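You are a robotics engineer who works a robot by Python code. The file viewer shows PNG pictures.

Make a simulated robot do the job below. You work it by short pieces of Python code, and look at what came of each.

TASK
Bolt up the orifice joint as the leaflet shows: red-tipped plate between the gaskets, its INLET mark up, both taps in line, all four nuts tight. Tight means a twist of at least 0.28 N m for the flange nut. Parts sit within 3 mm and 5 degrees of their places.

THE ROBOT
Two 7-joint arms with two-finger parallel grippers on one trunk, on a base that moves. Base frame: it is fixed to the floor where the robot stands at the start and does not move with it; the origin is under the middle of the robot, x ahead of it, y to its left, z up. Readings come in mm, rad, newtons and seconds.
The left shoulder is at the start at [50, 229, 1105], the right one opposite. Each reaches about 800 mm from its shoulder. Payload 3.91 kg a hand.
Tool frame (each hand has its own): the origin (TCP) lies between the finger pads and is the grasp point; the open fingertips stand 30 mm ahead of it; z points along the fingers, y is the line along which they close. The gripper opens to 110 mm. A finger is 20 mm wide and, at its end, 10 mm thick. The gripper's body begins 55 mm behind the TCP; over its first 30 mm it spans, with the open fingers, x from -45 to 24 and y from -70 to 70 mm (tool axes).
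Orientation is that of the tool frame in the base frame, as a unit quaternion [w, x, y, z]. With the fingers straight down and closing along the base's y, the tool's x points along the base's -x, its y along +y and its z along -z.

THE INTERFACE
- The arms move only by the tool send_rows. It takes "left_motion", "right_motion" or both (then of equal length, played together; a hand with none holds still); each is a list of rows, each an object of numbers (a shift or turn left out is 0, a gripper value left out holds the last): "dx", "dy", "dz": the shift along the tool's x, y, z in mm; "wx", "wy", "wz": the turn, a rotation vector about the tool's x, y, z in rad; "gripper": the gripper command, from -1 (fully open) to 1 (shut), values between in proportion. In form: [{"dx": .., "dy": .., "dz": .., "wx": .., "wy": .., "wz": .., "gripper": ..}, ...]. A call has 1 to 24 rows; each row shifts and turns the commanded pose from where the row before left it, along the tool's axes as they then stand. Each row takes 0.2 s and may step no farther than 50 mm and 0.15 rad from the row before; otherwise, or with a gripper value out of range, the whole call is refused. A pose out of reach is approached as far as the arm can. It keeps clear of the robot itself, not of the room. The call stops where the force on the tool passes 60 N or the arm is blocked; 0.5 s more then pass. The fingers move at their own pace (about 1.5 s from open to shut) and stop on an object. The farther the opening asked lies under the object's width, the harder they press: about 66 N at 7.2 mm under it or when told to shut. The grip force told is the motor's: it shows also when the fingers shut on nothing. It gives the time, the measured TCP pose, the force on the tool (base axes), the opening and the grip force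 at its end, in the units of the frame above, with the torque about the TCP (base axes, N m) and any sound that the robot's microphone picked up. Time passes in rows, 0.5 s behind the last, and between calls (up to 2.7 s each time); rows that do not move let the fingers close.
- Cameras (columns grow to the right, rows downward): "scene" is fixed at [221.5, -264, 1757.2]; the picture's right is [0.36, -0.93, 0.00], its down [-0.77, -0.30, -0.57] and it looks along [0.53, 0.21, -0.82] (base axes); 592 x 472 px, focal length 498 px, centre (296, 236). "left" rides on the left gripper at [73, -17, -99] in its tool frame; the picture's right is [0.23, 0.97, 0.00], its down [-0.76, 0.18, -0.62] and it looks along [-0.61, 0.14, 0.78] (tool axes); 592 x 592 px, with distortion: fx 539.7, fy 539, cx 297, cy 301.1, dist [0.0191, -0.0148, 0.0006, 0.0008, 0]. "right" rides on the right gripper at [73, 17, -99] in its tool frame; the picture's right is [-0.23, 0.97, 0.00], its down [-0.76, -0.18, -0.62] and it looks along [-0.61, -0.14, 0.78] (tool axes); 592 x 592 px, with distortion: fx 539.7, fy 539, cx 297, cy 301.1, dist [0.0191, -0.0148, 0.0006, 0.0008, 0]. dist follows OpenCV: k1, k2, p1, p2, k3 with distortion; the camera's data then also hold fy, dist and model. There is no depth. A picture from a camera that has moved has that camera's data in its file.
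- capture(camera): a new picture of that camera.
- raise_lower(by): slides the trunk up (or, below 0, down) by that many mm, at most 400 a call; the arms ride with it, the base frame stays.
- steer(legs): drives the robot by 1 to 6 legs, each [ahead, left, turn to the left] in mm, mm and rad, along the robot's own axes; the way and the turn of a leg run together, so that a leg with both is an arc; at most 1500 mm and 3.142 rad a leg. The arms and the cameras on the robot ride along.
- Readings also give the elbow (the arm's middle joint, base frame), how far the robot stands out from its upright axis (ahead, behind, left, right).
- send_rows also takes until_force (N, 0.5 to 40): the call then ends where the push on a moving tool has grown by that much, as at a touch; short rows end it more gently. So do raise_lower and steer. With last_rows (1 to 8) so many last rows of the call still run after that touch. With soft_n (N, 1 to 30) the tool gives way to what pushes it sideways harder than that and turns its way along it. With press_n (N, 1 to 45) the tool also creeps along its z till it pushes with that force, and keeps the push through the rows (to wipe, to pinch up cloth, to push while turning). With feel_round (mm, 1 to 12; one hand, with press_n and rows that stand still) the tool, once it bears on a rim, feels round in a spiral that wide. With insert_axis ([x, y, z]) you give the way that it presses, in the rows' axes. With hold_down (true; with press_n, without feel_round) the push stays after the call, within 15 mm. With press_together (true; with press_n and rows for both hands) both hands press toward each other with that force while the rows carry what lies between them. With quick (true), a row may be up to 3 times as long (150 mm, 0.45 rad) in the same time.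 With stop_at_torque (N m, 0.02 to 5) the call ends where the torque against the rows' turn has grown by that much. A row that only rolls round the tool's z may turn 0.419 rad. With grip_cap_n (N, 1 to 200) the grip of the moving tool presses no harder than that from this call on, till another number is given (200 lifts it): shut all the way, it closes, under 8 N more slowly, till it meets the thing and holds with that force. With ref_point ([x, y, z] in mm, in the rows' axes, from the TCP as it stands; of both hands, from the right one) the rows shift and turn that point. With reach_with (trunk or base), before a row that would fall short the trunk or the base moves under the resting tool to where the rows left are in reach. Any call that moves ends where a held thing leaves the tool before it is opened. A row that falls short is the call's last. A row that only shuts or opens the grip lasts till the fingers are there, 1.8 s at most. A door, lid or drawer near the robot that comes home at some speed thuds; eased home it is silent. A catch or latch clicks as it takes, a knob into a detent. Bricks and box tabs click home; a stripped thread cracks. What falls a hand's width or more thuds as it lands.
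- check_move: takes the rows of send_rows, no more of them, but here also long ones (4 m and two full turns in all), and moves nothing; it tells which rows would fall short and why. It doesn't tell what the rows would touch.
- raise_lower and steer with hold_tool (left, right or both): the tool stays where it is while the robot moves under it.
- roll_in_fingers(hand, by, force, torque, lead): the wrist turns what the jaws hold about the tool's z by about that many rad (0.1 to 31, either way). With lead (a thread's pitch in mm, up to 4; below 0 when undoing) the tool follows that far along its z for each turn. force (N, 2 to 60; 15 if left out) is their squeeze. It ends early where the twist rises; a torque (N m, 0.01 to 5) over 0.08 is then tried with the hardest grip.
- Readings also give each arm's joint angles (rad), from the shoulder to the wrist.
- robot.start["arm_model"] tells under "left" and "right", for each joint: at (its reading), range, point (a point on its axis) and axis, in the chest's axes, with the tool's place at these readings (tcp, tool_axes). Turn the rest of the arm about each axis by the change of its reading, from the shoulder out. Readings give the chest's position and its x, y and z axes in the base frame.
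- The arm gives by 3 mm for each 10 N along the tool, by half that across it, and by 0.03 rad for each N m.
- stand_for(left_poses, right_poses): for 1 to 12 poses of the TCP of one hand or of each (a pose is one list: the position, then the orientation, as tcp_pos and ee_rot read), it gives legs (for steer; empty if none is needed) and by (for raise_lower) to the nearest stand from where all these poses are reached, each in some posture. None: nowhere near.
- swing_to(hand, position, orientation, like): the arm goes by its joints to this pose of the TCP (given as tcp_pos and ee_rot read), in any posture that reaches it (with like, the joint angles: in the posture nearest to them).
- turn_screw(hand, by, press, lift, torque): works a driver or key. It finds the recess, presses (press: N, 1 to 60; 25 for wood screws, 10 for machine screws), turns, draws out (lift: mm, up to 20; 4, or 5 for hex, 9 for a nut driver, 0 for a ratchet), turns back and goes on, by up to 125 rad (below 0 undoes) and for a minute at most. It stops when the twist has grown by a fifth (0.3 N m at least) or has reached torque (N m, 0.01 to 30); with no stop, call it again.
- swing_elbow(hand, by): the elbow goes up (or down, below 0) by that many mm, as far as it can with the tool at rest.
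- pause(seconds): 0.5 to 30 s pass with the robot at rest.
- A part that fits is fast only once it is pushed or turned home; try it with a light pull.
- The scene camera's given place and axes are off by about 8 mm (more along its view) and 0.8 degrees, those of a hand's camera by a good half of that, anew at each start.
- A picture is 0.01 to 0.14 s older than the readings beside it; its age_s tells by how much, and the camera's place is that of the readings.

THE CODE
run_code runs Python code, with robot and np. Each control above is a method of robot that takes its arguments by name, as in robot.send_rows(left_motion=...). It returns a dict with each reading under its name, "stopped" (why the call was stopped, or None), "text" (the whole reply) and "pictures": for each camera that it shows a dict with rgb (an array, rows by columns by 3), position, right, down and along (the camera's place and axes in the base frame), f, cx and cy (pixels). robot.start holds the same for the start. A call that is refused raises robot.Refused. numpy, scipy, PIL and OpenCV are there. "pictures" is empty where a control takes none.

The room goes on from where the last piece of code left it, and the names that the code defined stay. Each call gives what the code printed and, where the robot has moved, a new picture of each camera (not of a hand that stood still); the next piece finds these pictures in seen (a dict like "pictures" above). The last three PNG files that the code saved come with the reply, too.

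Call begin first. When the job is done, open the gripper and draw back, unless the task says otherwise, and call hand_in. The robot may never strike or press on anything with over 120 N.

Request:
begin()

```text
The code runs in /workdir/runs/start0.
clock: 0.0
left_tcp_pos: [469.4, 95.9, 1179.8]
left_ee_rot: [0.002, 0.0, 1.0, 0.001]
left_wrist_force: [0.1, 1.2, -0.4]
left_wrist_torque: [0.03, 0.02, 0.0]
left_width: 110.0
left_finger_force: 0.0
left_joint angles: [2.014, 0.351, -1.375, 1.269, -1.244, 2.011, -2.107]
left_elbow: [317.1, 315.6, 1237.1]
right_tcp_pos: [323.2, -264.2, 1116.3]
right_ee_rot: [0.001, 0.0, 1.0, 0.001]
right_wrist_force: [-0.6, -0.7, 0.0]
right_wrist_torque: [0.03, -0.01, 0.0]
right_width: 109.9
right_finger_force: 0.0
right_joint angles: [-0.183, 2.22, 0.651, 2.094, -0.824, 1.557, -2.344]
right_elbow: [100.4, -468.3, 1295.9]
trunk travel left (down, up): [-325.0, 178.0]
robot x, y, heading: [1.2, 1.0, 0.004]
stands out: [518.0, 295.0, 385.0, 542.0]
chest position: [-0.2, 1.1, 1105.8]
chest axes: [[1.0, 0.0, 0.0], [0.0, 1.0, 0.0], [0.0, 0.0, 1.0]]
at 0 s; pictures: scene, right, left
```

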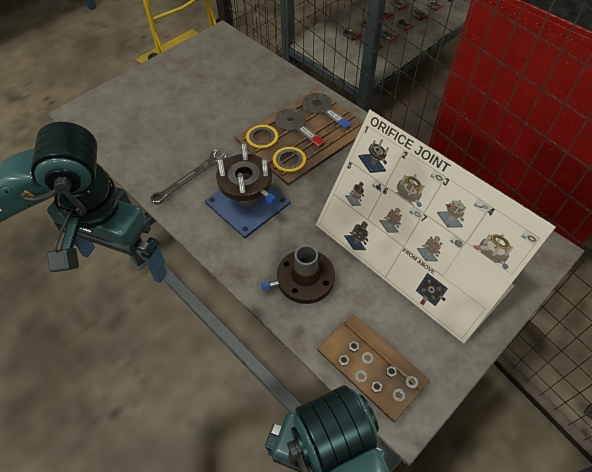

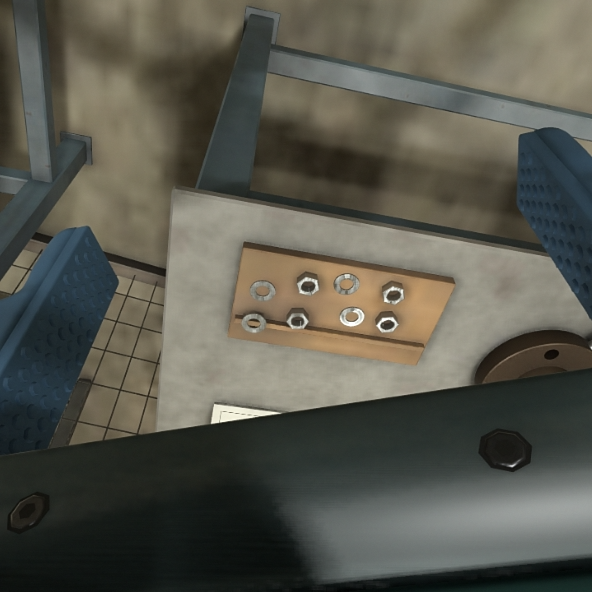

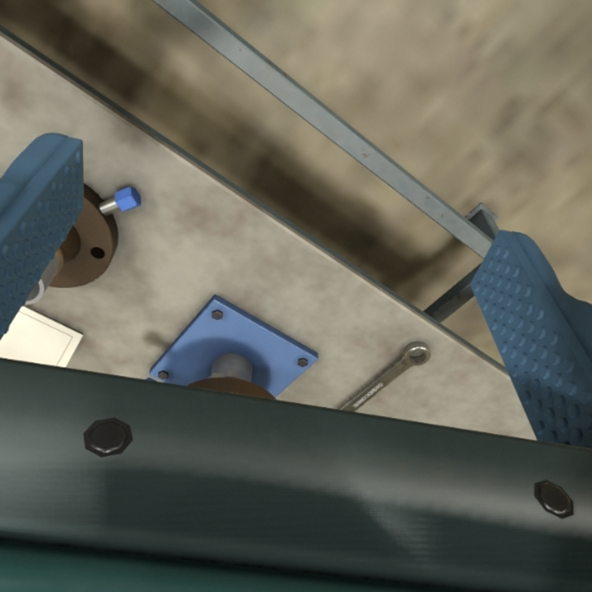

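```python
from PIL import Image
import cv2
print(robot.start.keys())
for k,v in robot.start.items():
    if k not in('pictures',): print(k, v)
P=robot.start['pictures']
for k in P:
    print(k,{a:b for a,b in P[k].items() if a!='rgb'})
im=Image.fromarray(P['scene']['rgb'])
im.crop((300,95,570,355)).resize((1350,1300),Image.BICUBIC).save('a.png')
im.crop((130,70,380,320)).resize((1250,1250),Image.BICUBIC).save('b.png')
```

```text
dict_keys(['stopped', 'text', 'clock', 'left_tcp_pos', 'left_ee_rot', 'left_wrist_force', 'left_wrist_torque', 'left_width', 'left_finger_force', 'left_joint angles', 'left_elbow', 'right_tcp_pos', 'right_ee_rot', 'right_wrist_force', 'right_wrist_torque', 'right_width', 'right_finger_force', 'right_joint angles', 'right_elbow', 'trunk travel left (down, up)', 'robot x, y, heading', 'stands out', 'chest position', 'chest axes', 'pictures', 'arm_model'])
stopped None
text clock: 0.0
left_tcp_pos: [469.4, 95.9, 1179.8]
left_ee_rot: [0.002, 0.0, 1.0, 0.001]
left_wrist_force: [0.1, 1.2, -0.4]
left_wrist_torque: [0.03, 0.02, 0.0]
left_width: 110.0
left_finger_force: 0.0
left_joint angles: [2.014, 0.351, -1.375, 1.269, -1.244, 2.011, -2.107]
left_elbow: [317.1, 315.6, 1237.1]
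right_tcp_pos: [323.2, -264.2, 1116.3]
right_ee_rot: [0.001, 0.0, 1.0, 0.001]
right_wrist_force: [-0.6, -0.7, 0.0]
right_wrist_torque: [0.03, -0.01, 0.0]
right_width: 109.9
right_finger_force: 0.0
right_joint angles: [-0.183, 2.22, 0.651, 2.094, -0.824, 1.557, -2.344]
right_elbow: [100.4, -468.3, 1295.9]
trunk travel left (down, up): [-325.0, 178.0]
robot x, y, heading: [1.2, 1.0, 0.004]
stands out: [518.0, 295.0, 385.0, 542.0]
chest position: [-0.2, 1.1, 1105.8]
chest axes: [[1.0, 0.0, 0.0], [0.0, 1.0, 0.0], [0.0, 0.0, 1.0]]
clock 0.0
left_tcp_pos [469.4, 95.9, 1179.8]
left_ee_rot [0.002, 0.0, 1.0, 0.001]
left_wrist_force [0.1, 1.2, -0.4]
left_wrist_torque [0.03, 0.02, 0.0]
left_width 110.0
left_finger_force 0.0
left_joint angles [2.014, 0.351, -1.375, 1.269, -1.244, 2.011, -2.107]
left_elbow [317.1, 315.6, 1237.1]
right_tcp_pos [323.2, -264.2, 1116.3]
right_ee_rot [0.001, 0.0, 1.0, 0.001]
right_wrist_force [-0.6, -0.7, 0.0]
right_wrist_torque [0.03, -0.01, 0.0]
right_width 109.9
right_finger_force 0.0
right_joint angles [-0.183, 2.22, 0.651, 2.094, -0.824, 1.557, -2.344]
right_elbow [100.4, -468.3, 1295.9]
trunk travel left (down, up) [-325.0, 178.0]
robot x, y, heading [1.2, 1.0, 0.004]
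stands out [518.0, 295.0, 385.0, 542.0]
chest position [-0.2, 1.1, 1105.8]
chest axes [[1.0, 0.0, 0.0], [0.0, 1.0, 0.0], [0.0, 0.0, 1.0]]
arm_model {'left': {'at': [2.01481, 0.35046, -1.37549, 1.2692, -1.24425, 2.00992, -2.10696], 'range': [[-1.15192, 2.96706], [-0.40143, 2.56563], [-2.56563, 2.56563], [0.03491, 2.51327], [-2.86234, 2.86234], [-2.00713, 2.00713], [-3.00197, 3.00197]], 'point': [[50.0, 164.6, 0.0], [50.0, 229.0, 0.0], [128.9, 260.9, 37.5], [317.3, 317.0, 131.5], [376.6, 254.3, 178.1], [471.0, 95.7, 264.9], [471.0, 95.6, 209.9]], 'axis': [[0.0, -1.0, 0.0], [-0.4296, 0.0, 0.903], [-0.8481, -0.3433, -0.4035], [0.4816, -0.1823, -0.8572], [-0.4626, 0.7778, -0.4254], [0.8595, 0.5111, -0.0001], [0.0, 0.0002, 1.0]], 'slides': [False, False, False, False, False, False, False], 'tcp': [471.0, 95.6, 74.9], 'tool_axes': [[-1.0, -0.0004, 0.0], [-0.0004, 1.0, -0.0002], [0.0, -0.0002, -1.0]]}, 'right': {'at': [-0.18326, 2.22058, 0.65066, 2.09457, -0.8231, 1.55701, -2.3438], 'range': [[-1.15192, 2.96706], [-0.40143, 2.56563], [-2.56563, 2.56563], [0.03491, 2.51327], [-2.86234, 2.86234], [-2.00713, 2.00713], [-3.00197, 3.00197]], 'point': [[50.0, -164.6, 0.0], [50.0, -229.0, 0.0], [60.3, -303.1, 55.3], [101.6, -468.5, 191.0], [179.3, -410.0, 203.4], [321.8, -264.0, 200.8], [321.8, -263.9, 145.8]], 'axis': [[0.0, -1.0, 0.0], [-0.9832, 0.0, 0.1823], [0.1103, -0.7963, 0.5948], [-0.48, 0.4814, 0.7334], [0.6985, 0.7155, -0.0125], [-0.7155, 0.6986, 0.0003], [0.0007, 0.0011, -1.0]], 'slides': [False, False, False, False, False, False, False], 'tcp': [321.9, -263.8, 10.8], 'tool_axes': [[-1.0, 0.0003, -0.0007], [0.0003, 1.0, 0.0011], [0.0007, 0.0011, -1.0]]}}
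scene {'position': array([ 221.5, -264. , 1757.2]), 'right': array([ 0.365, -0.931,  0.   ]), 'down': array([-0.7656, -0.3001, -0.569 ]), 'along': array([ 0.5298,  0.2077, -0.8223]), 'f': 497.8, 'cx': 296.0, 'cy': 236.0, 'age_s': 0.066}
right {'position': array([ 248.3, -246.9, 1215.1]), 'right': array([2.271e-01, 9.739e-01, 3.000e-04]), 'down': array([ 0.7623, -0.178 ,  0.6223]), 'along': array([ 0.6061, -0.1411, -0.7828]), 'f': 539.7, 'cx': 297.0, 'cy': 301.1, 'fy': 539.0, 'dist': array([ 0.0191, -0.0148,  0.0006,  0.0008,  0.    ]), 'model': 'radial', 'age_s': 0.071}
left {'position': array([ 399.2,   78.8, 1278.7]), 'right': array([-0.2279,  0.9737,  0.0014]), 'down': array([0.7615, 0.1774, 0.6234]), 'along': array([ 0.6068,  0.1431, -0.7819]), 'f': 539.7, 'cx': 297.0, 'cy': 301.1, 'fy': 539.0, 'dist': array([ 0.0191, -0.0148,  0.0006,  0.0008,  0.    ]), 'model': 'radial', 'age_s': 0.095}
at 0 s; pictures: a.png, b.png
```

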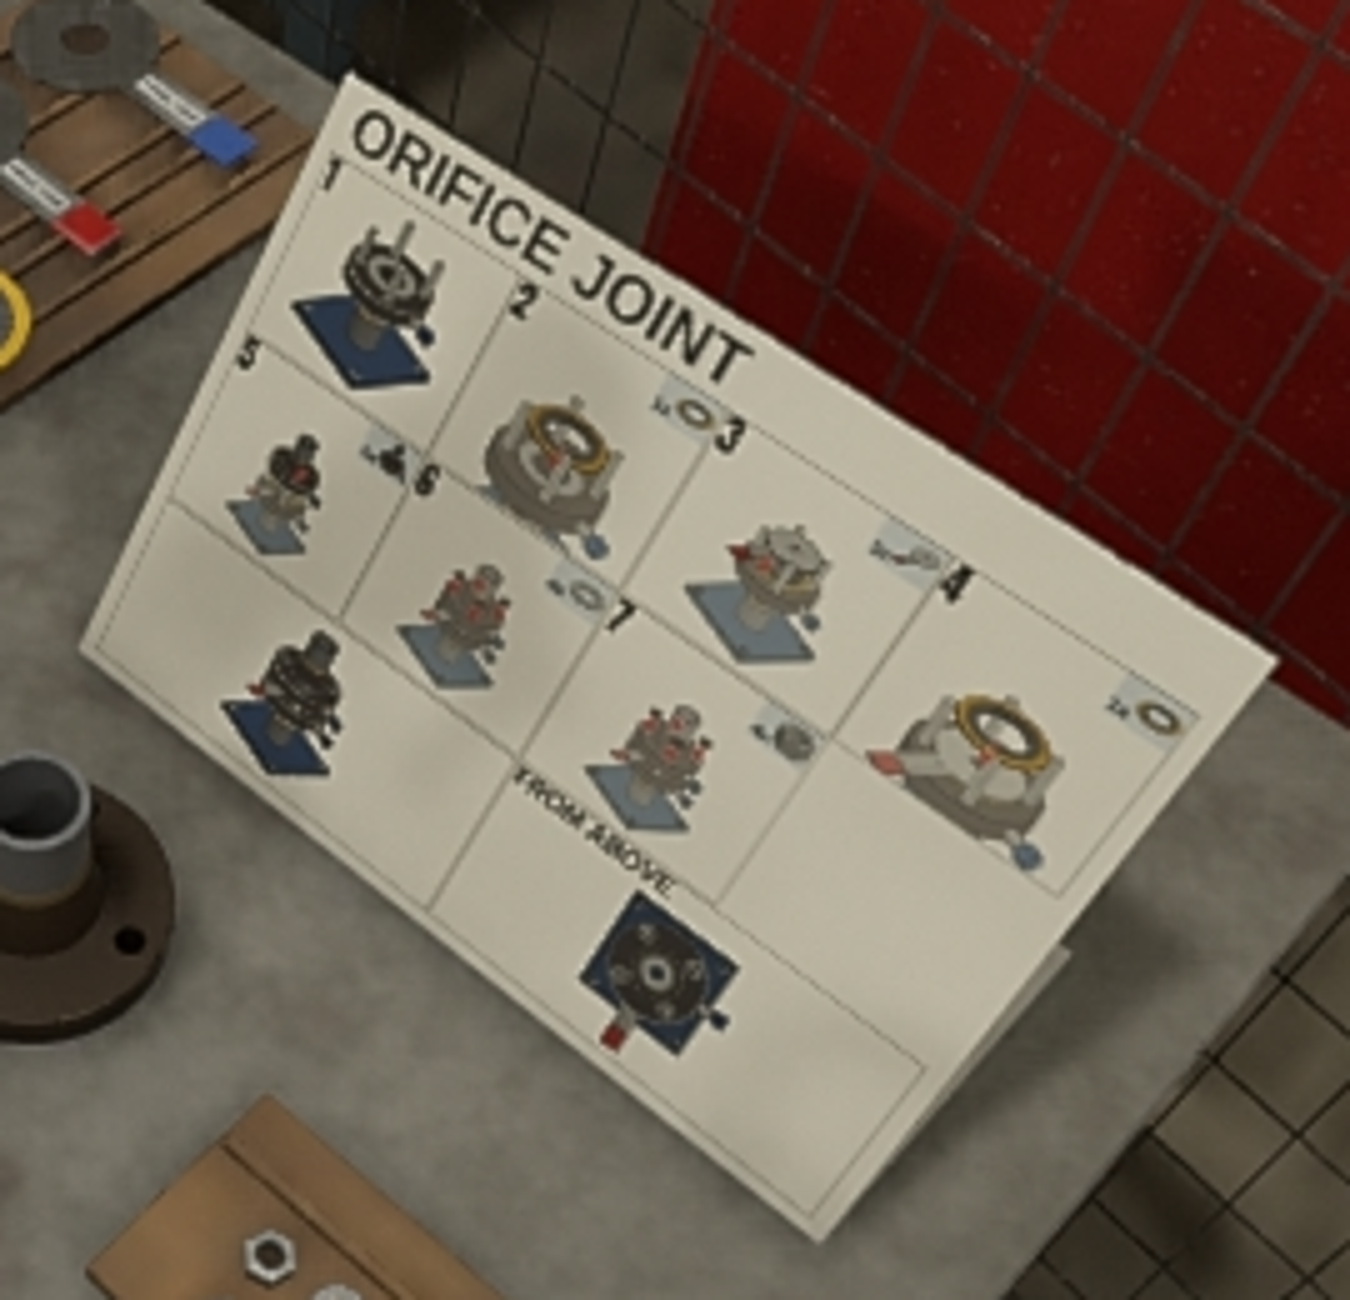

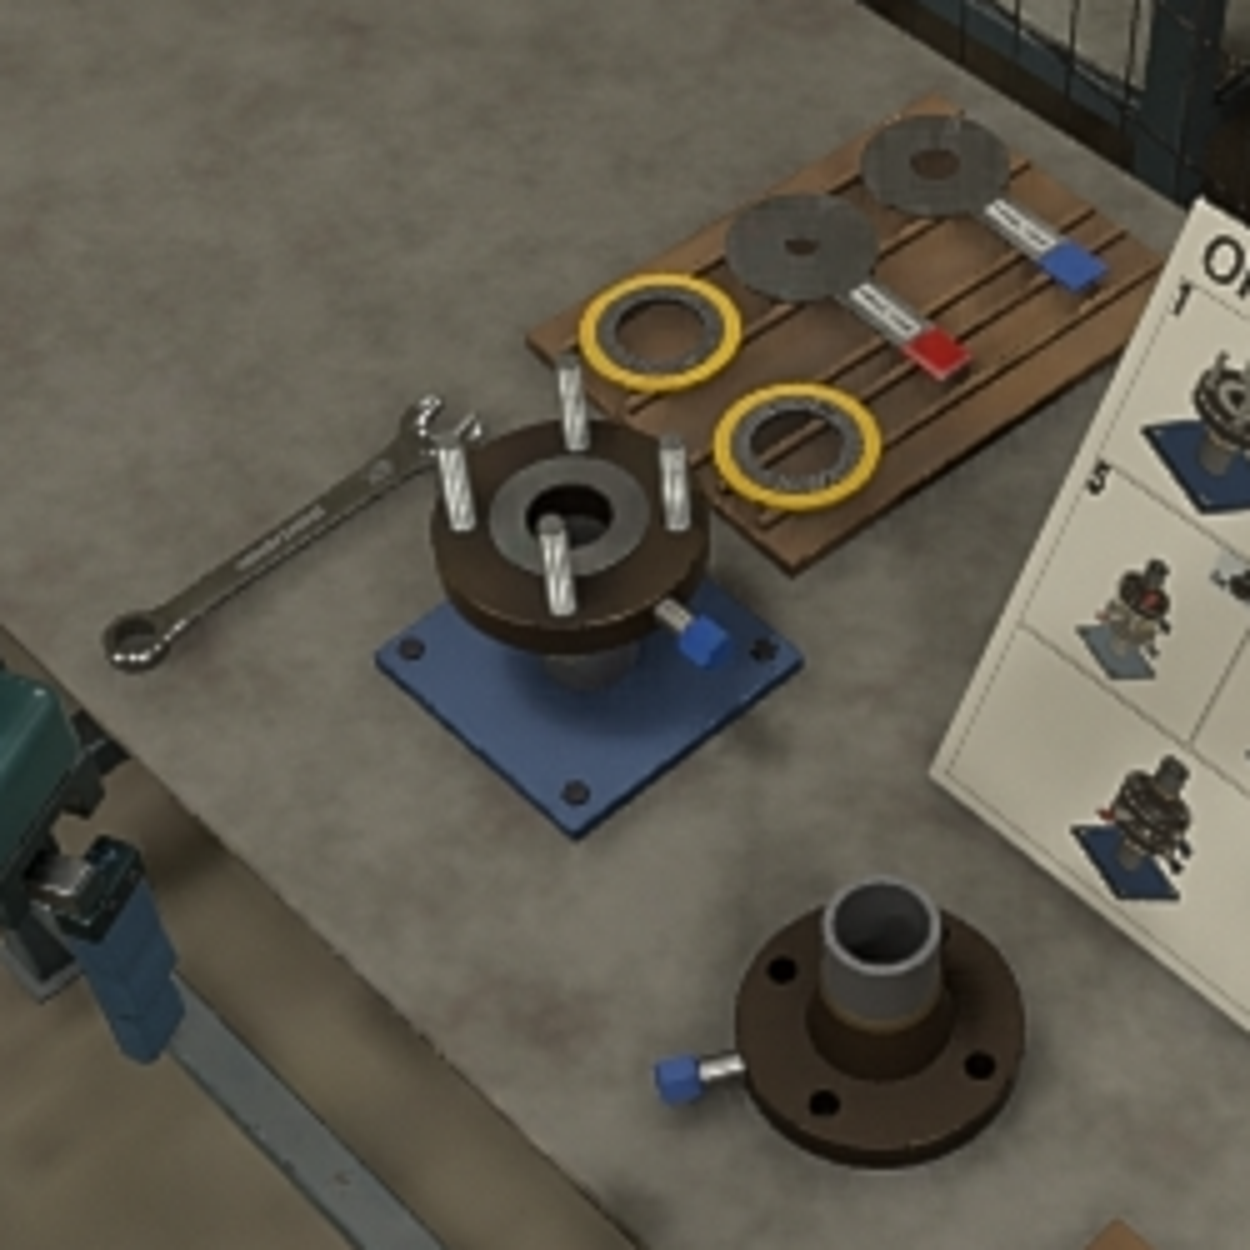

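```python
from scipy.spatial.transform import Rotation as Rot
from scipy.optimize import least_squares
np.set_printoptions(precision=2,suppress=True)
def q2R(q): return Rot.from_quat([q[1],q[2],q[3],q[0]]).as_matrix()
def R2q(R):
    q=Rot.from_matrix(R).as_quat(); return [q[3],q[0],q[1],q[2]]
def camK(c):
    return np.array([[c['f'],0,c['cx']],[0,c.get('fy',c['f']),c['cy']],[0,0,1.]]), np.array(c.get('dist',np.zeros(5)),float)
def camR(c):
    M=np.array([c['right'],c['down'],c['along']]).T
    u,s,vt=np.linalg.svd(M); return u@vt
def ray(c,uv):
    K,d=camK(c)
    p=cv2.undistortPoints(np.array([[uv]],float),K,d)[0,0]
    v=camR(c)@np.array([p[0],p[1],1.]); return np.array(c['position'],float),v/np.linalg.norm(v)
def onz(c,uv,z):
    o,v=ray(c,uv); return o+v*(z-o[2])/v[2]
def proj(c,P):
    P=np.atleast_2d(np.array(P,float)); K,d=camK(c)
    pc=(P-c['position'])@camR(c)
    return cv2.projectPoints(pc,np.zeros(3),np.zeros(3),K,d)[0][:,0]
def tri(*obs):
    A=np.zeros((3,3));b=np.zeros(3);rs=[]
    for c,uv in obs:
        o,v=ray(c,uv);M=np.eye(3)-np.outer(v,v);A+=M;b+=M@o;rs.append((o,M))
    p=np.linalg.solve(A,b)
    return p,[round(float(np.linalg.norm(M@(p-o))),2) for o,M in rs]
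S0=P['scene'];R0=P['right'];L0=P['left']
print('spanner ring',tri((S0,(157,198)),(L0,(417,353))))
print('tap top',tri((S0,(265.5,286)),(L0,(127,198))))
print('base corner',tri((S0,(245,236)),(L0,(216,297))))
print('base corner',tri((S0,(205.5,202)),(L0,(318,354))))
print('tray',tri((S0,(317.5,348)),(R0,(455,279))))
print('tray',tri((S0,(394,421)),(R0,(245,243))))
print('nut',tri((S0,(344,359)),(R0,(393,293))))
print('nut',tri((S0,(377,386)),(R0,(308,284))))
print('table corner',tri((S0,(409,465)),(R0,(172,188))))
```

```text
spanner ring (array([806.3 , 324.32, 815.95]), [4.09, 4.09])
tap top (array([669.24, -18.59, 831.51]), [4.94, 4.94])
base corner (array([777.57,  78.52, 818.37]), [5.74, 5.74])
base corner (array([838.31, 210.4 , 813.67]), [4.68, 4.68])
tray (array([ 617.54, -159.04,  749.46]), [1.06, 1.06])
tray (array([ 523.35, -355.67,  757.79]), [8.77, 8.77])
nut (array([ 608.01, -223.13,  766.61]), [4.15, 4.15])
nut (array([ 575.15, -304.45,  770.98]), [6.79, 6.79])
table corner (array([ 449.41, -400.23,  770.34]), [11.61, 11.61])
at 0 s; pictures: none, as the robot has not moved
```

```python
def ortho(c,z,x0,x1,y0,y1,s=1.0,grid=50):
    # picture: up = +x, left = +y
    xs=np.arange(x1,x0,-1/s); ys=np.arange(y1,y0,-1/s)
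    X,Y=np.meshgrid(xs,ys,indexing='ij')
    pts=np.stack([X.ravel(),Y.ravel(),np.full(X.size,z)],1)
    K,d=camK(c); pc=(pts-c['position'])@camR(c)
    x=pc[:,0]/pc[:,2];y=pc[:,1]/pc[:,2];r2=x*x+y*y
    k=1+d[0]*r2+d[1]*r2*r2
    xd=x*k+2*d[2]*x*y+d[3]*(r2+2*x*x); yd=y*k+d[2]*(r2+2*y*y)+2*d[3]*x*y
    u=K[0,0]*xd+K[0,2];v=K[1,1]*yd+K[1,2]
    bad=(pc[:,2]<=0)|(r2>1.2);u[bad]=-10
    out=cv2.remap(c['rgb'],u.reshape(X.shape).astype(np.float32),v.reshape(X.shape).astype(np.float32),cv2.INTER_CUBIC)
    if grid:
        for gx in np.arange(np.ceil(x0/grid)*grid,x1,grid):
            r=int(round((x1-gx)*s)); cv2.line(out,(0,r),(12,r),(0,255,255),1); cv2.putText(out,'%d'%gx,(14,r+4),0,0.4,(0,255,255),1)
            for gy in np.arange(np.ceil(y0/grid)*grid,y1,grid):
                cc=int(round((y1-gy)*s)); cv2.drawMarker(out,(cc,r),(0,255,255),cv2.MARKER_CROSS,5,1)
        for gy in np.arange(np.ceil(y0/grid)*grid,y1,grid):
            cc=int(round((y1-gy)*s)); cv2.line(out,(cc,0),(cc,12),(0,255,255),1); cv2.putText(out,'%d'%gy,(cc-12,24),0,0.4,(0,255,255),1)
    return out
def save(a,n): Image.fromarray(a).save(n)
save(ortho(S0,780,300,1500,-600,800,0.9,100),'a.png')
```

```text
at 0 s; pictures: a.png
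```

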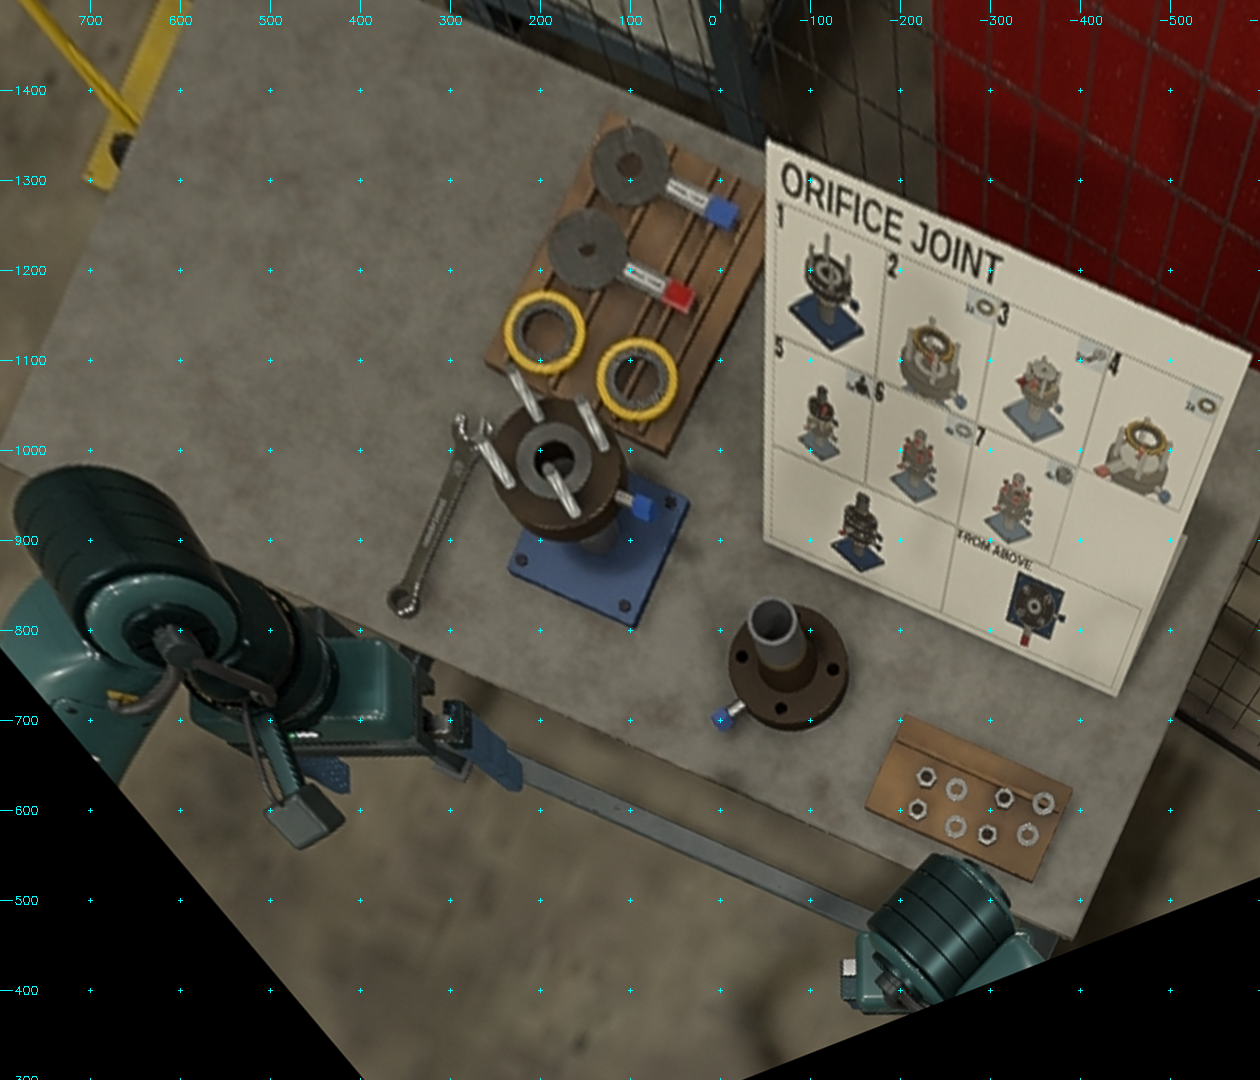

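```python
ST=dict(robot.start); LOG=[]
def upd(r):
    for k,v in r.items():
        if k not in('pictures',): ST[k]=v
    return r
def pose(h): return np.array(ST[h+'_tcp_pos'],float),q2R(ST[h+'_ee_rot'])
def show(r,h=None):
    for k in r:
        if k in('text','pictures','arm_model'):continue
        if h and k.startswith('left' if h=='right' else 'right'): continue
        print(k,r[k])
r=upd(robot.steer(legs=[[0,0,-0.415],[130,330,0]]))
print(r['text'])
```

```text
clock: 5.0
left_tcp_pos: [723.2, 151.4, 1180.9]
left_ee_rot: [0.0, 0.204, 0.979, 0.001]
left_wrist_force: [-0.1, -0.2, 0.8]
left_wrist_torque: [0.05, 0.01, -0.02]
left_width: 110.0
left_finger_force: 0.0
left_joint angles: [2.014, 0.351, -1.375, 1.269, -1.244, 2.011, -2.107]
left_elbow: [669.6, 413.7, 1236.3]
right_tcp_pos: [440.4, -118.0, 1116.8]
right_ee_rot: [0.0, 0.205, 0.979, 0.001]
right_wrist_force: [-0.1, 0.6, -0.8]
right_wrist_torque: [0.02, -0.03, 0.0]
right_width: 109.9
right_finger_force: 0.2
right_joint angles: [-0.183, 2.22, 0.651, 2.094, -0.824, 1.557, -2.344]
right_elbow: [155.8, -218.1, 1296.5]
trunk travel left (down, up): [-325.0, 178.0]
robot x, y, heading: [250.2, 253.4, -0.411]
stands out: [518.0, 295.0, 386.0, 542.0]
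chest position: [251.3, 252.3, 1105.0]
chest axes: [[0.9162, -0.4007, -0.0001], [0.4007, 0.9162, -0.0001], [0.0002, 0.0001, 1.0]]
at 5 s; pictures: scene, right, left
```

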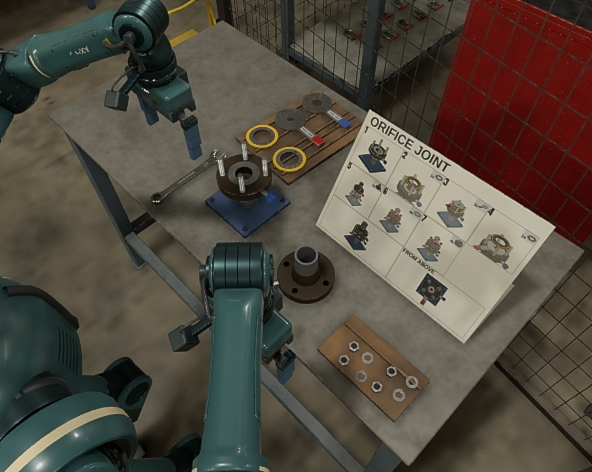

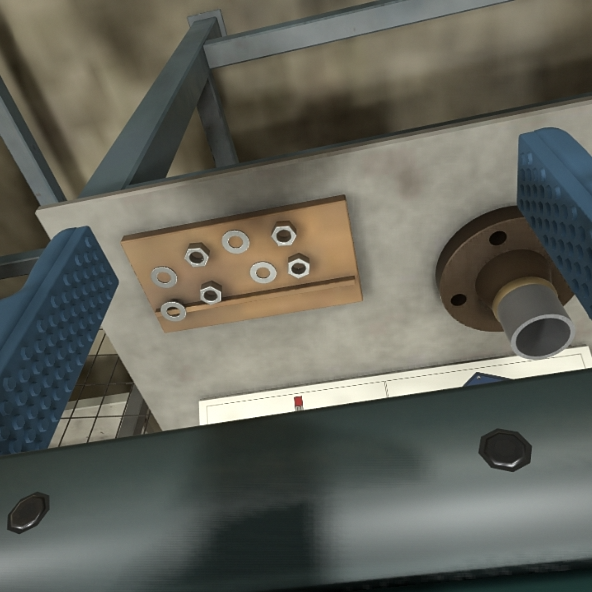

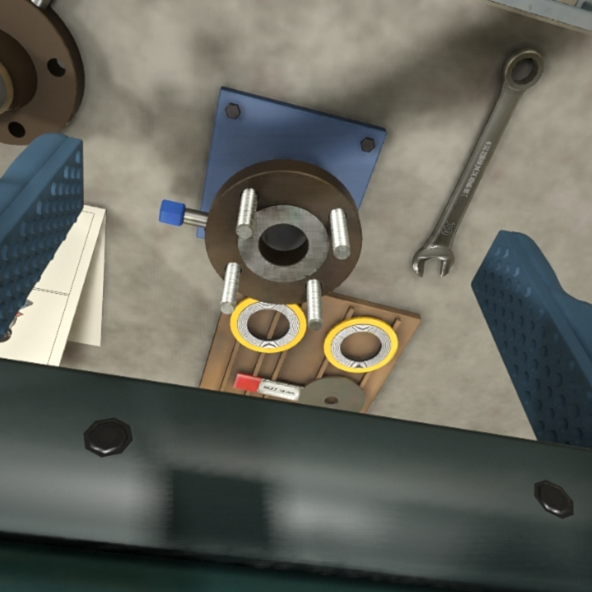

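```python
S1,R1,L1=seen['scene'],seen['right'],seen['left']
print('spanner ring',tri((L1,(523,69)),(L0,(417,353))),tri((L1,(523,69)),(S0,(157,198))))
print('base corner',tri((L1,(221,88)),(L0,(216,297))),tri((L1,(221,88)),(S0,(245,236))))
print('base corner',tri((L1,(386,129)),(L0,(318,354))))
print('tray',tri((R1,(345,196)),(R0,(455,279))),tri((R1,(345,196)),(S0,(317.5,348))))
print('tray',tri((R1,(122,238)),(R0,(245,243))))
print('nut',tri((R1,(285,235)),(R0,(393,293))))
print('table corner',tri((R1,(36,210)),(R0,(172,188))))
print('stud',tri((L1,(244,232)),(S0,(240.5,175))))
print('gasket',tri((L1,(360,345)),(S0,(262,136.5))))
print('plate',tri((L1,(331,400)),(S0,(290,119))))
def crop(c,x0,y0,x1,y1,s=4,rot=False):
    a=c['rgb'][y0:y1,x0:x1]
    a=cv2.resize(a,None,fx=s,fy=s,interpolation=cv2.INTER_CUBIC)
    return np.ascontiguousarray(a[::-1,::-1]) if rot else a
save(crop(L1,150,140,440,420,4,True),'a.png')
```

```text
spanner ring (array([809.42, 324.21, 808.29]), [0.14, 0.14]) (array([799.85, 317.13, 832.77]), [1.61, 1.61])
base corner (array([777.72,  75.82, 810.07]), [0.42, 0.42]) (array([774.08,  78.21, 830.78]), [2.12, 2.12])
base corner (array([840.22, 209.23, 806.03]), [0.34, 0.34])
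tray (array([ 575.88, -170.02,  802.39]), [0.14, 0.14]) (array([ 583.06, -166.98,  810.17]), [9.96, 9.96])
tray (array([ 490.79, -351.11,  804.58]), [0.0, 0.0])
nut (array([ 570.36, -229.5 ,  813.78]), [0.3, 0.3])
table corner (array([ 429.93, -398.79,  792.12]), [0.78, 0.78])
stud (array([823.63,  96.91, 977.29]), [1.58, 1.58])
gasket (array([1058.95,  158.56,  851.32]), [2.65, 2.65])
plate (array([1144.13,  115.11,  851.01]), [3.96, 3.96])
at 5 s; pictures: a.png
```

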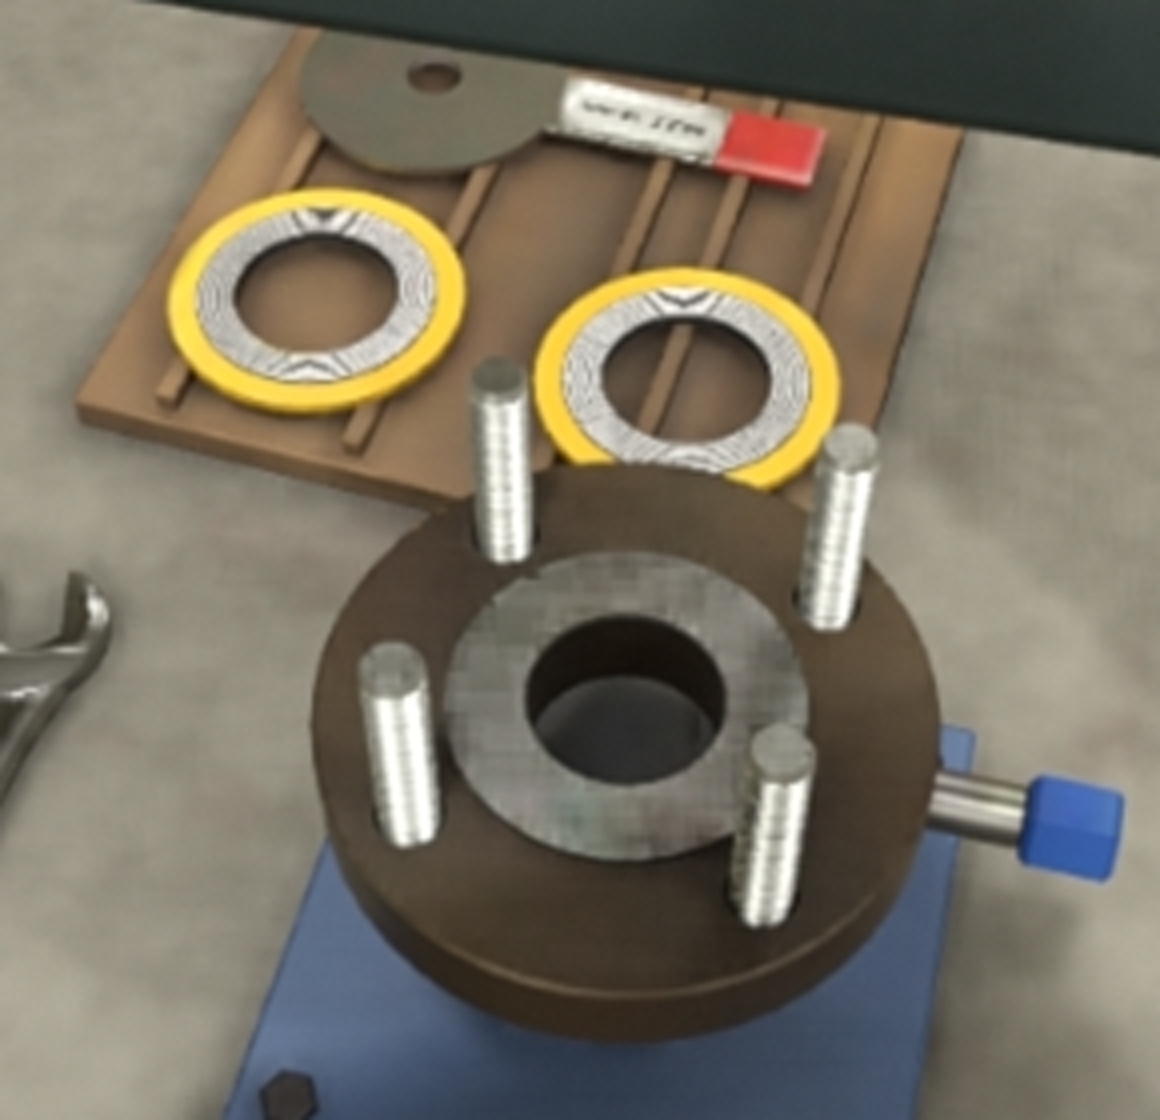

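```python
TH=-0.415
def Rz(a): return Rot.from_rotvec([0,0,a]).as_matrix()
def Ry(a): return Rot.from_rotvec([0,a,0]).as_matrix()
def Rx(a): return Rot.from_rotvec([a,0,0]).as_matrix()
W=Rz(TH)
def w2b(p): return W@np.array(p,float)
def b2w(p): return W.T@np.array(p,float)
DOWN=np.diag([-1.,1,-1])
def ori(yaw=0,tilt=0,roll=0):
    # yaw (deg) in work frame; tilt (deg) fingers lean forward (away from the camera side)
    return W@Rz(np.radians(yaw))@Ry(-np.radians(tilt))@Rx(np.radians(roll))@DOWN
def rows_between(p0,R0_,p1,R1_,step=30,astep=0.12,n=None):
    rv=Rot.from_matrix(R0_.T@R1_).as_rotvec()
    if n is None: n=int(max(1,np.ceil(np.linalg.norm(p1-p0)/step),np.ceil(np.linalg.norm(rv)/astep)))
    rows=[];R=R0_.copy()
    for i in range(n):
        d=R.T@(p1-p0)/n
        rows.append(dict(dx=float(d[0]),dy=float(d[1]),dz=float(d[2]),wx=float(rv[0]/n),wy=float(rv[1]/n),wz=float(rv[2]/n)))
        R=R@Rot.from_rotvec(rv/n).as_matrix()
    return rows
def wpose(h):
    p,R=pose(h); M=W.T@R@DOWN
    e=Rot.from_matrix(M).as_euler('ZYX',degrees=True)
    return b2w(p),np.array([e[0],-e[1],e[2]])
def brief(r,h):
    p,e=wpose(h)
    print(h,'t=%.1f'%r['clock'],'p',p,'ypr',e,'F',b2w(r[h+'_wrist_force']),'T',b2w(r[h+'_wrist_torque']),'w',r[h+'_width'],'g',r[h+'_finger_force'],'stop',r['stopped'])
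    extra=[l for l in r['text'].split('\n') if not l.startswith(('left_','right_','clock','trunk travel','robot x','stands out','chest '))]
    if extra: print('   ',extra)
def check(h,pw,R):
    p,R0_=pose(h)
    return robot.check_move(**{h+'_motion':rows_between(p,R0_,w2b(pw),R,step=45,astep=0.14)[:24]})['text']
def go(h,pw,R=None,step=35,astep=0.12,grip=None,quiet=False,**kw):
    p,R0_=pose(h)
    if R is None:R=R0_
    rows=rows_between(p,R0_,w2b(pw),R,step,astep)
    if grip is not None: rows[0]['gripper']=grip
    while rows:
        r=upd(robot.send_rows(**{h+'_motion':rows[:24]},**kw)); rows=rows[24:]
        if r['stopped']: break
    if not quiet or r['stopped']: brief(r,h)
    return r
for uv in [(316,225),(464,344)]: print('leaf bottom',b2w(onz(S1,uv,805)))
for uv in [(370,110),(555,227)]:
    for z in (950,1000,1050): print('leaf top',b2w(onz(S1,uv,z)))
print('leaf R cam',b2w(onz(R1,(199,401),800)),b2w(onz(R1,(588,346),800)))
for uv in [(150,385),(195,440)]:
    for z in (50,150,250): print('wheel',b2w(onz(S1,uv,z)))
print('robot',b2w([250.2,253.4,0]))
print('leg foot',b2w(tri((R1,(220,14)),(R0,(279,15)))[0]), 'rail',b2w(tri((R1,(207,42)),(R0,(272,45)))[0]),b2w(tri((R1,(210,68)),(R0,(269,74)))[0]))
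print('edge',b2w(onz(R1,(36,210),798)),b2w(onz(R1,(590,98),798)))
print(wpose('left'),wpose('right'))
```

```text
leaf bottom [829.34 304.26 805.  ]
leaf bottom [ 827.36 -112.78  805.  ]
leaf top [1086.51  379.12  950.  ]
leaf top [1038.36  346.2  1000.  ]
leaf top [ 990.21  313.29 1050.  ]
leaf top [1085.12 -105.07  950.  ]
leaf top [1037.05 -108.   1000.  ]
leaf top [ 988.99 -110.92 1050.  ]
leaf R cam [ 817.2  -132.23  800.  ] [826.28 293.91 800.  ]
wheel [342.73 597.21  50.  ]
wheel [340.76 553.31 150.  ]
wheel [338.79 509.41 250.  ]
wheel [340.87 345.27  50.  ]
wheel [339.01 316.13 150.  ]
wheel [337.15 286.98 250.  ]
robot [126.79 332.77   0.  ]
leg foot [ 563.28 -119.82  -18.84] rail [ 573.74 -124.69  174.03] [ 605.31 -122.13  231.63]
edge [ 550.95 -187.33  798.  ] [559.08 270.59 798.  ]
(array([ 600.77,  430.14, 1180.9 ]), array([ 0.24, -0.02,  0.11])) (array([ 450.59,   69.58, 1116.8 ]), array([ 0.12, -0.02,  0.11]))
at 5 s; pictures: none, as the robot has not moved
```

```python
r=go('right',[440,120,1120],ori(40,-25))
R2=r['pictures']['right']
print(r['text'])
```

```text
right t=6.8 p [ 440.68  120.61 1119.  ] ypr [ 39.95 -25.26  -0.38] F [ 0.2   0.53 -0.4 ] T [-0.01  0.01  0.04] w 109.9 g 0.1 stop None
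    ["right joints allow a turn about the tool's z of: [5.934, -0.349]"]
Traceback (most recent call last):
  File "code7", line 3, in <module>
    R2=r['pictures']['right']
       ~~~~~~~~~~~~~^^^^^^^^^
KeyError: 'right'
at 7 s; pictures: scene, right
```

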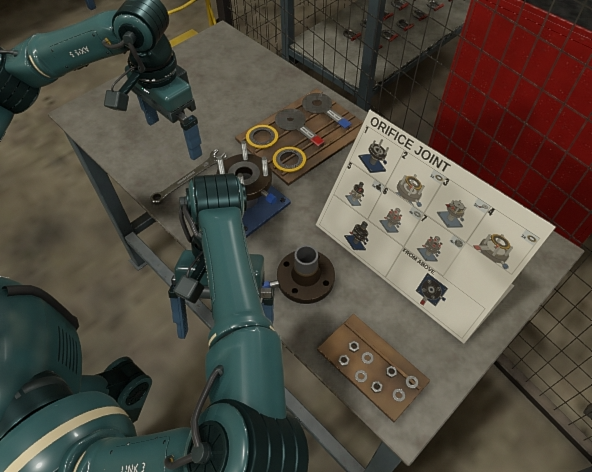

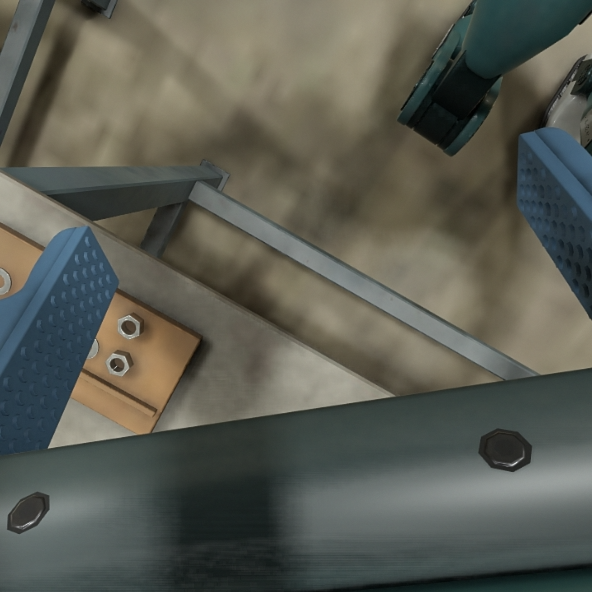

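```python
R2=seen['right']
for z in (50,100,200,300): print(z,b2w(onz(R2,(398,120),z)),b2w(onz(R2,(452,155),z)))
print('rail',b2w(tri((R2,(200,182)),(R1,(207,42)))[0]),b2w(tri((R2,(191,199)),(R1,(210,68)))[0]))
for z in (150,200):print(b2w(onz(R2,(400,290),z)))
print(r['text'])
save(crop(S1,60,330,260,472,5),'a.png')
```

```text
50 [285.96 151.57  50.  ] [294.22 284.97  50.  ]
100 [291.19 150.11 100.  ] [299.1  277.91 100.  ]
200 [301.66 147.2  200.  ] [308.88 263.78 200.  ]
300 [312.13 144.28 300.  ] [318.65 249.66 300.  ]
rail [ 562.12 -111.81  253.95] [ 610.17 -127.83  204.9 ]
[578.27 321.19 150.  ]
[570.57 311.82 200.  ]
clock: 6.8
left_tcp_pos: [723.1, 151.3, 1180.9]
left_ee_rot: [0.0, 0.204, 0.979, 0.001]
left_wrist_force: [0.4, -0.2, -0.1]
left_wrist_torque: [0.0, -0.02, 0.02]
left_width: 110.0
left_finger_force: 0.0
left_joint angles: [2.014, 0.351, -1.375, 1.271, -1.244, 2.009, -2.107]
left_elbow: [670.3, 415.9, 1236.7]
right_tcp_pos: [451.9, -67.3, 1119.0]
right_ee_rot: [-0.216, -0.138, 0.966, -0.034]
right_wrist_force: [0.4, 0.4, -0.4]
right_wrist_torque: [-0.01, 0.01, 0.04]
right_width: 109.9
right_finger_force: 0.1
right_joint angles: [-0.592, 2.478, 1.004, 1.937, -0.712, 1.878, -2.813]
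right_elbow: [272.9, -200.1, 1311.2]
right joints allow a turn about the tool's z of: [5.934, -0.349]
trunk travel left (down, up): [-325.0, 178.0]
robot x, y, heading: [250.4, 253.6, -0.411]
stands out: [518.0, 295.0, 386.0, 477.0]
chest position: [252.4, 251.4, 1106.0]
chest axes: [[0.9162, -0.4007, 0.0], [0.4007, 0.9162, 0.0], [0.0, 0.0, 1.0]]
at 7 s; pictures: a.png
```

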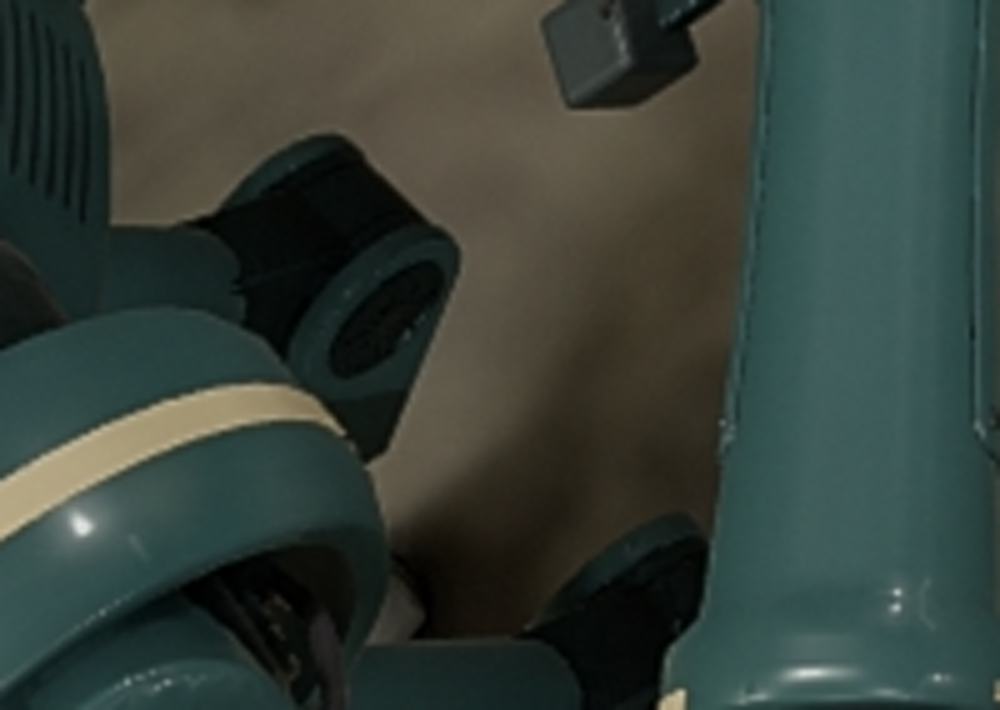

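```python
S2=seen['scene']
p,e=tri((R2,(452,155)),(S2,(192,433)));print('knee',b2w(p),e)
for z in (400,500,600): print(b2w(onz(S2,(150,380),z)),b2w(onz(S2,(192,433),z)),b2w(onz(R2,(452,155),z)))
for z in (900,1000,1100): print('chest',b2w(onz(S2,(82,350),z)))
for z in (0,100,200): print('wheel',b2w(onz(S2,(143,448),z)),b2w(onz(R2,(548,120),z)))
r=go('right',[450,70,1130],ori(13,25))
r=upd(robot.steer(legs=[[120,0,0]]));print(r['text'])
```

```text
knee [339.17 218.07 538.13] [3.39, 3.39]
[344.   455.06 400.  ] [339.58 262.42 400.  ] [328.42 235.53 400.  ]
[341.43 410.31 500.  ] [337.34 231.86 500.  ] [338.2  221.41 500.  ]
[338.87 365.56 600.  ] [335.09 201.31 600.  ] [347.97 207.28 600.  ]
chest [276.19 363.39 900.  ]
chest [ 280.03  303.23 1000.  ]
chest [ 283.88  243.07 1100.  ]
wheel [203.84 461.49   0.  ] [137.63 427.32   0.  ]
wheel [209.83 426.56 100.  ] [159.64 402.29 100.  ]
wheel [215.83 391.63 200.  ] [181.64 377.25 200.  ]
right t=9.0 p [ 449.54   68.24 1128.7 ] ypr [12.57 25.1   0.74] F [ 0.12  0.71 -0.2 ] T [-0.03  0.02 -0.01] w 109.9 g 0.1 stop None
    ["right joints allow a turn about the tool's z of: [5.76, -0.524]"]
clock: 10.6
left_tcp_pos: [830.9, 103.0, 1180.6]
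left_ee_rot: [0.0, 0.204, 0.979, 0.001]
left_wrist_force: [0.5, 0.4, 0.9]
left_wrist_torque: [-0.01, 0.01, 0.03]
left_width: 110.0
left_finger_force: 0.1
left_joint angles: [2.014, 0.351, -1.375, 1.271, -1.244, 2.009, -2.107]
left_elbow: [780.1, 368.9, 1237.2]
right_tcp_pos: [550.2, -167.4, 1128.6]
right_ee_rot: [0.216, 0.094, 0.972, -0.015]
right_wrist_force: [0.0, 1.0, -0.1]
right_wrist_torque: [0.0, 0.02, 0.02]
right_width: 109.9
right_finger_force: 0.0
right_joint angles: [-0.223, 1.866, 0.963, 2.32, -1.143, 1.534, -2.365]
right_elbow: [232.0, -307.6, 1209.2]
trunk travel left (down, up): [-326.0, 177.0]
robot x, y, heading: [364.5, 204.7, -0.415]
stands out: [518.0, 295.0, 386.0, 588.0]
chest position: [361.0, 204.1, 1104.9]
chest axes: [[0.9162, -0.4006, -0.0004], [0.4006, 0.9162, 0.0], [0.0004, -0.0002, 1.0]]
at 11 s; pictures: scene, right, left
```

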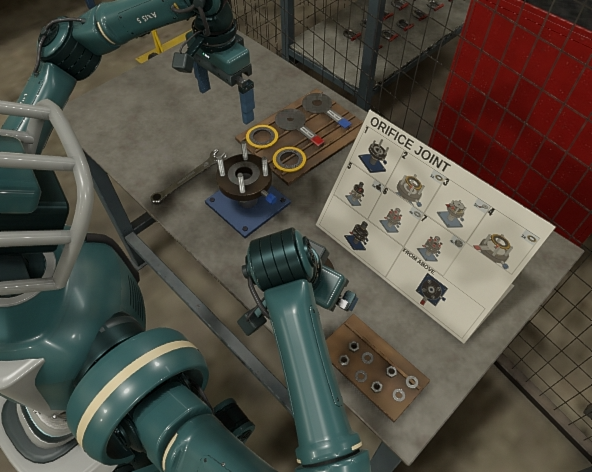

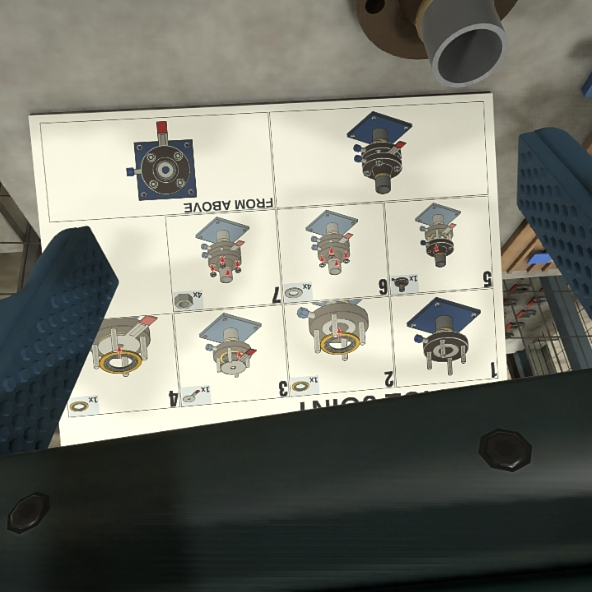

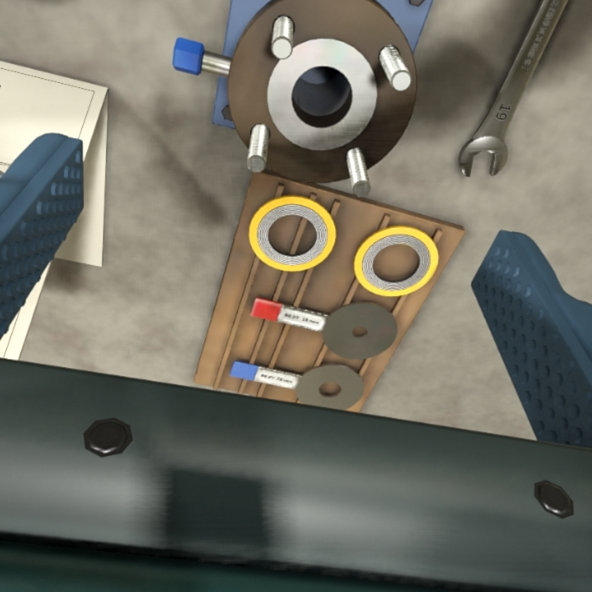

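```python
S3,R3,L3=seen['scene'],seen['right'],seen['left']
save(crop(R3,20,80,510,440,3,True),'a.png')
save(crop(L3,190,170,470,420,4),'b.png')
```

```text
at 11 s; pictures: a.png, b.png
```

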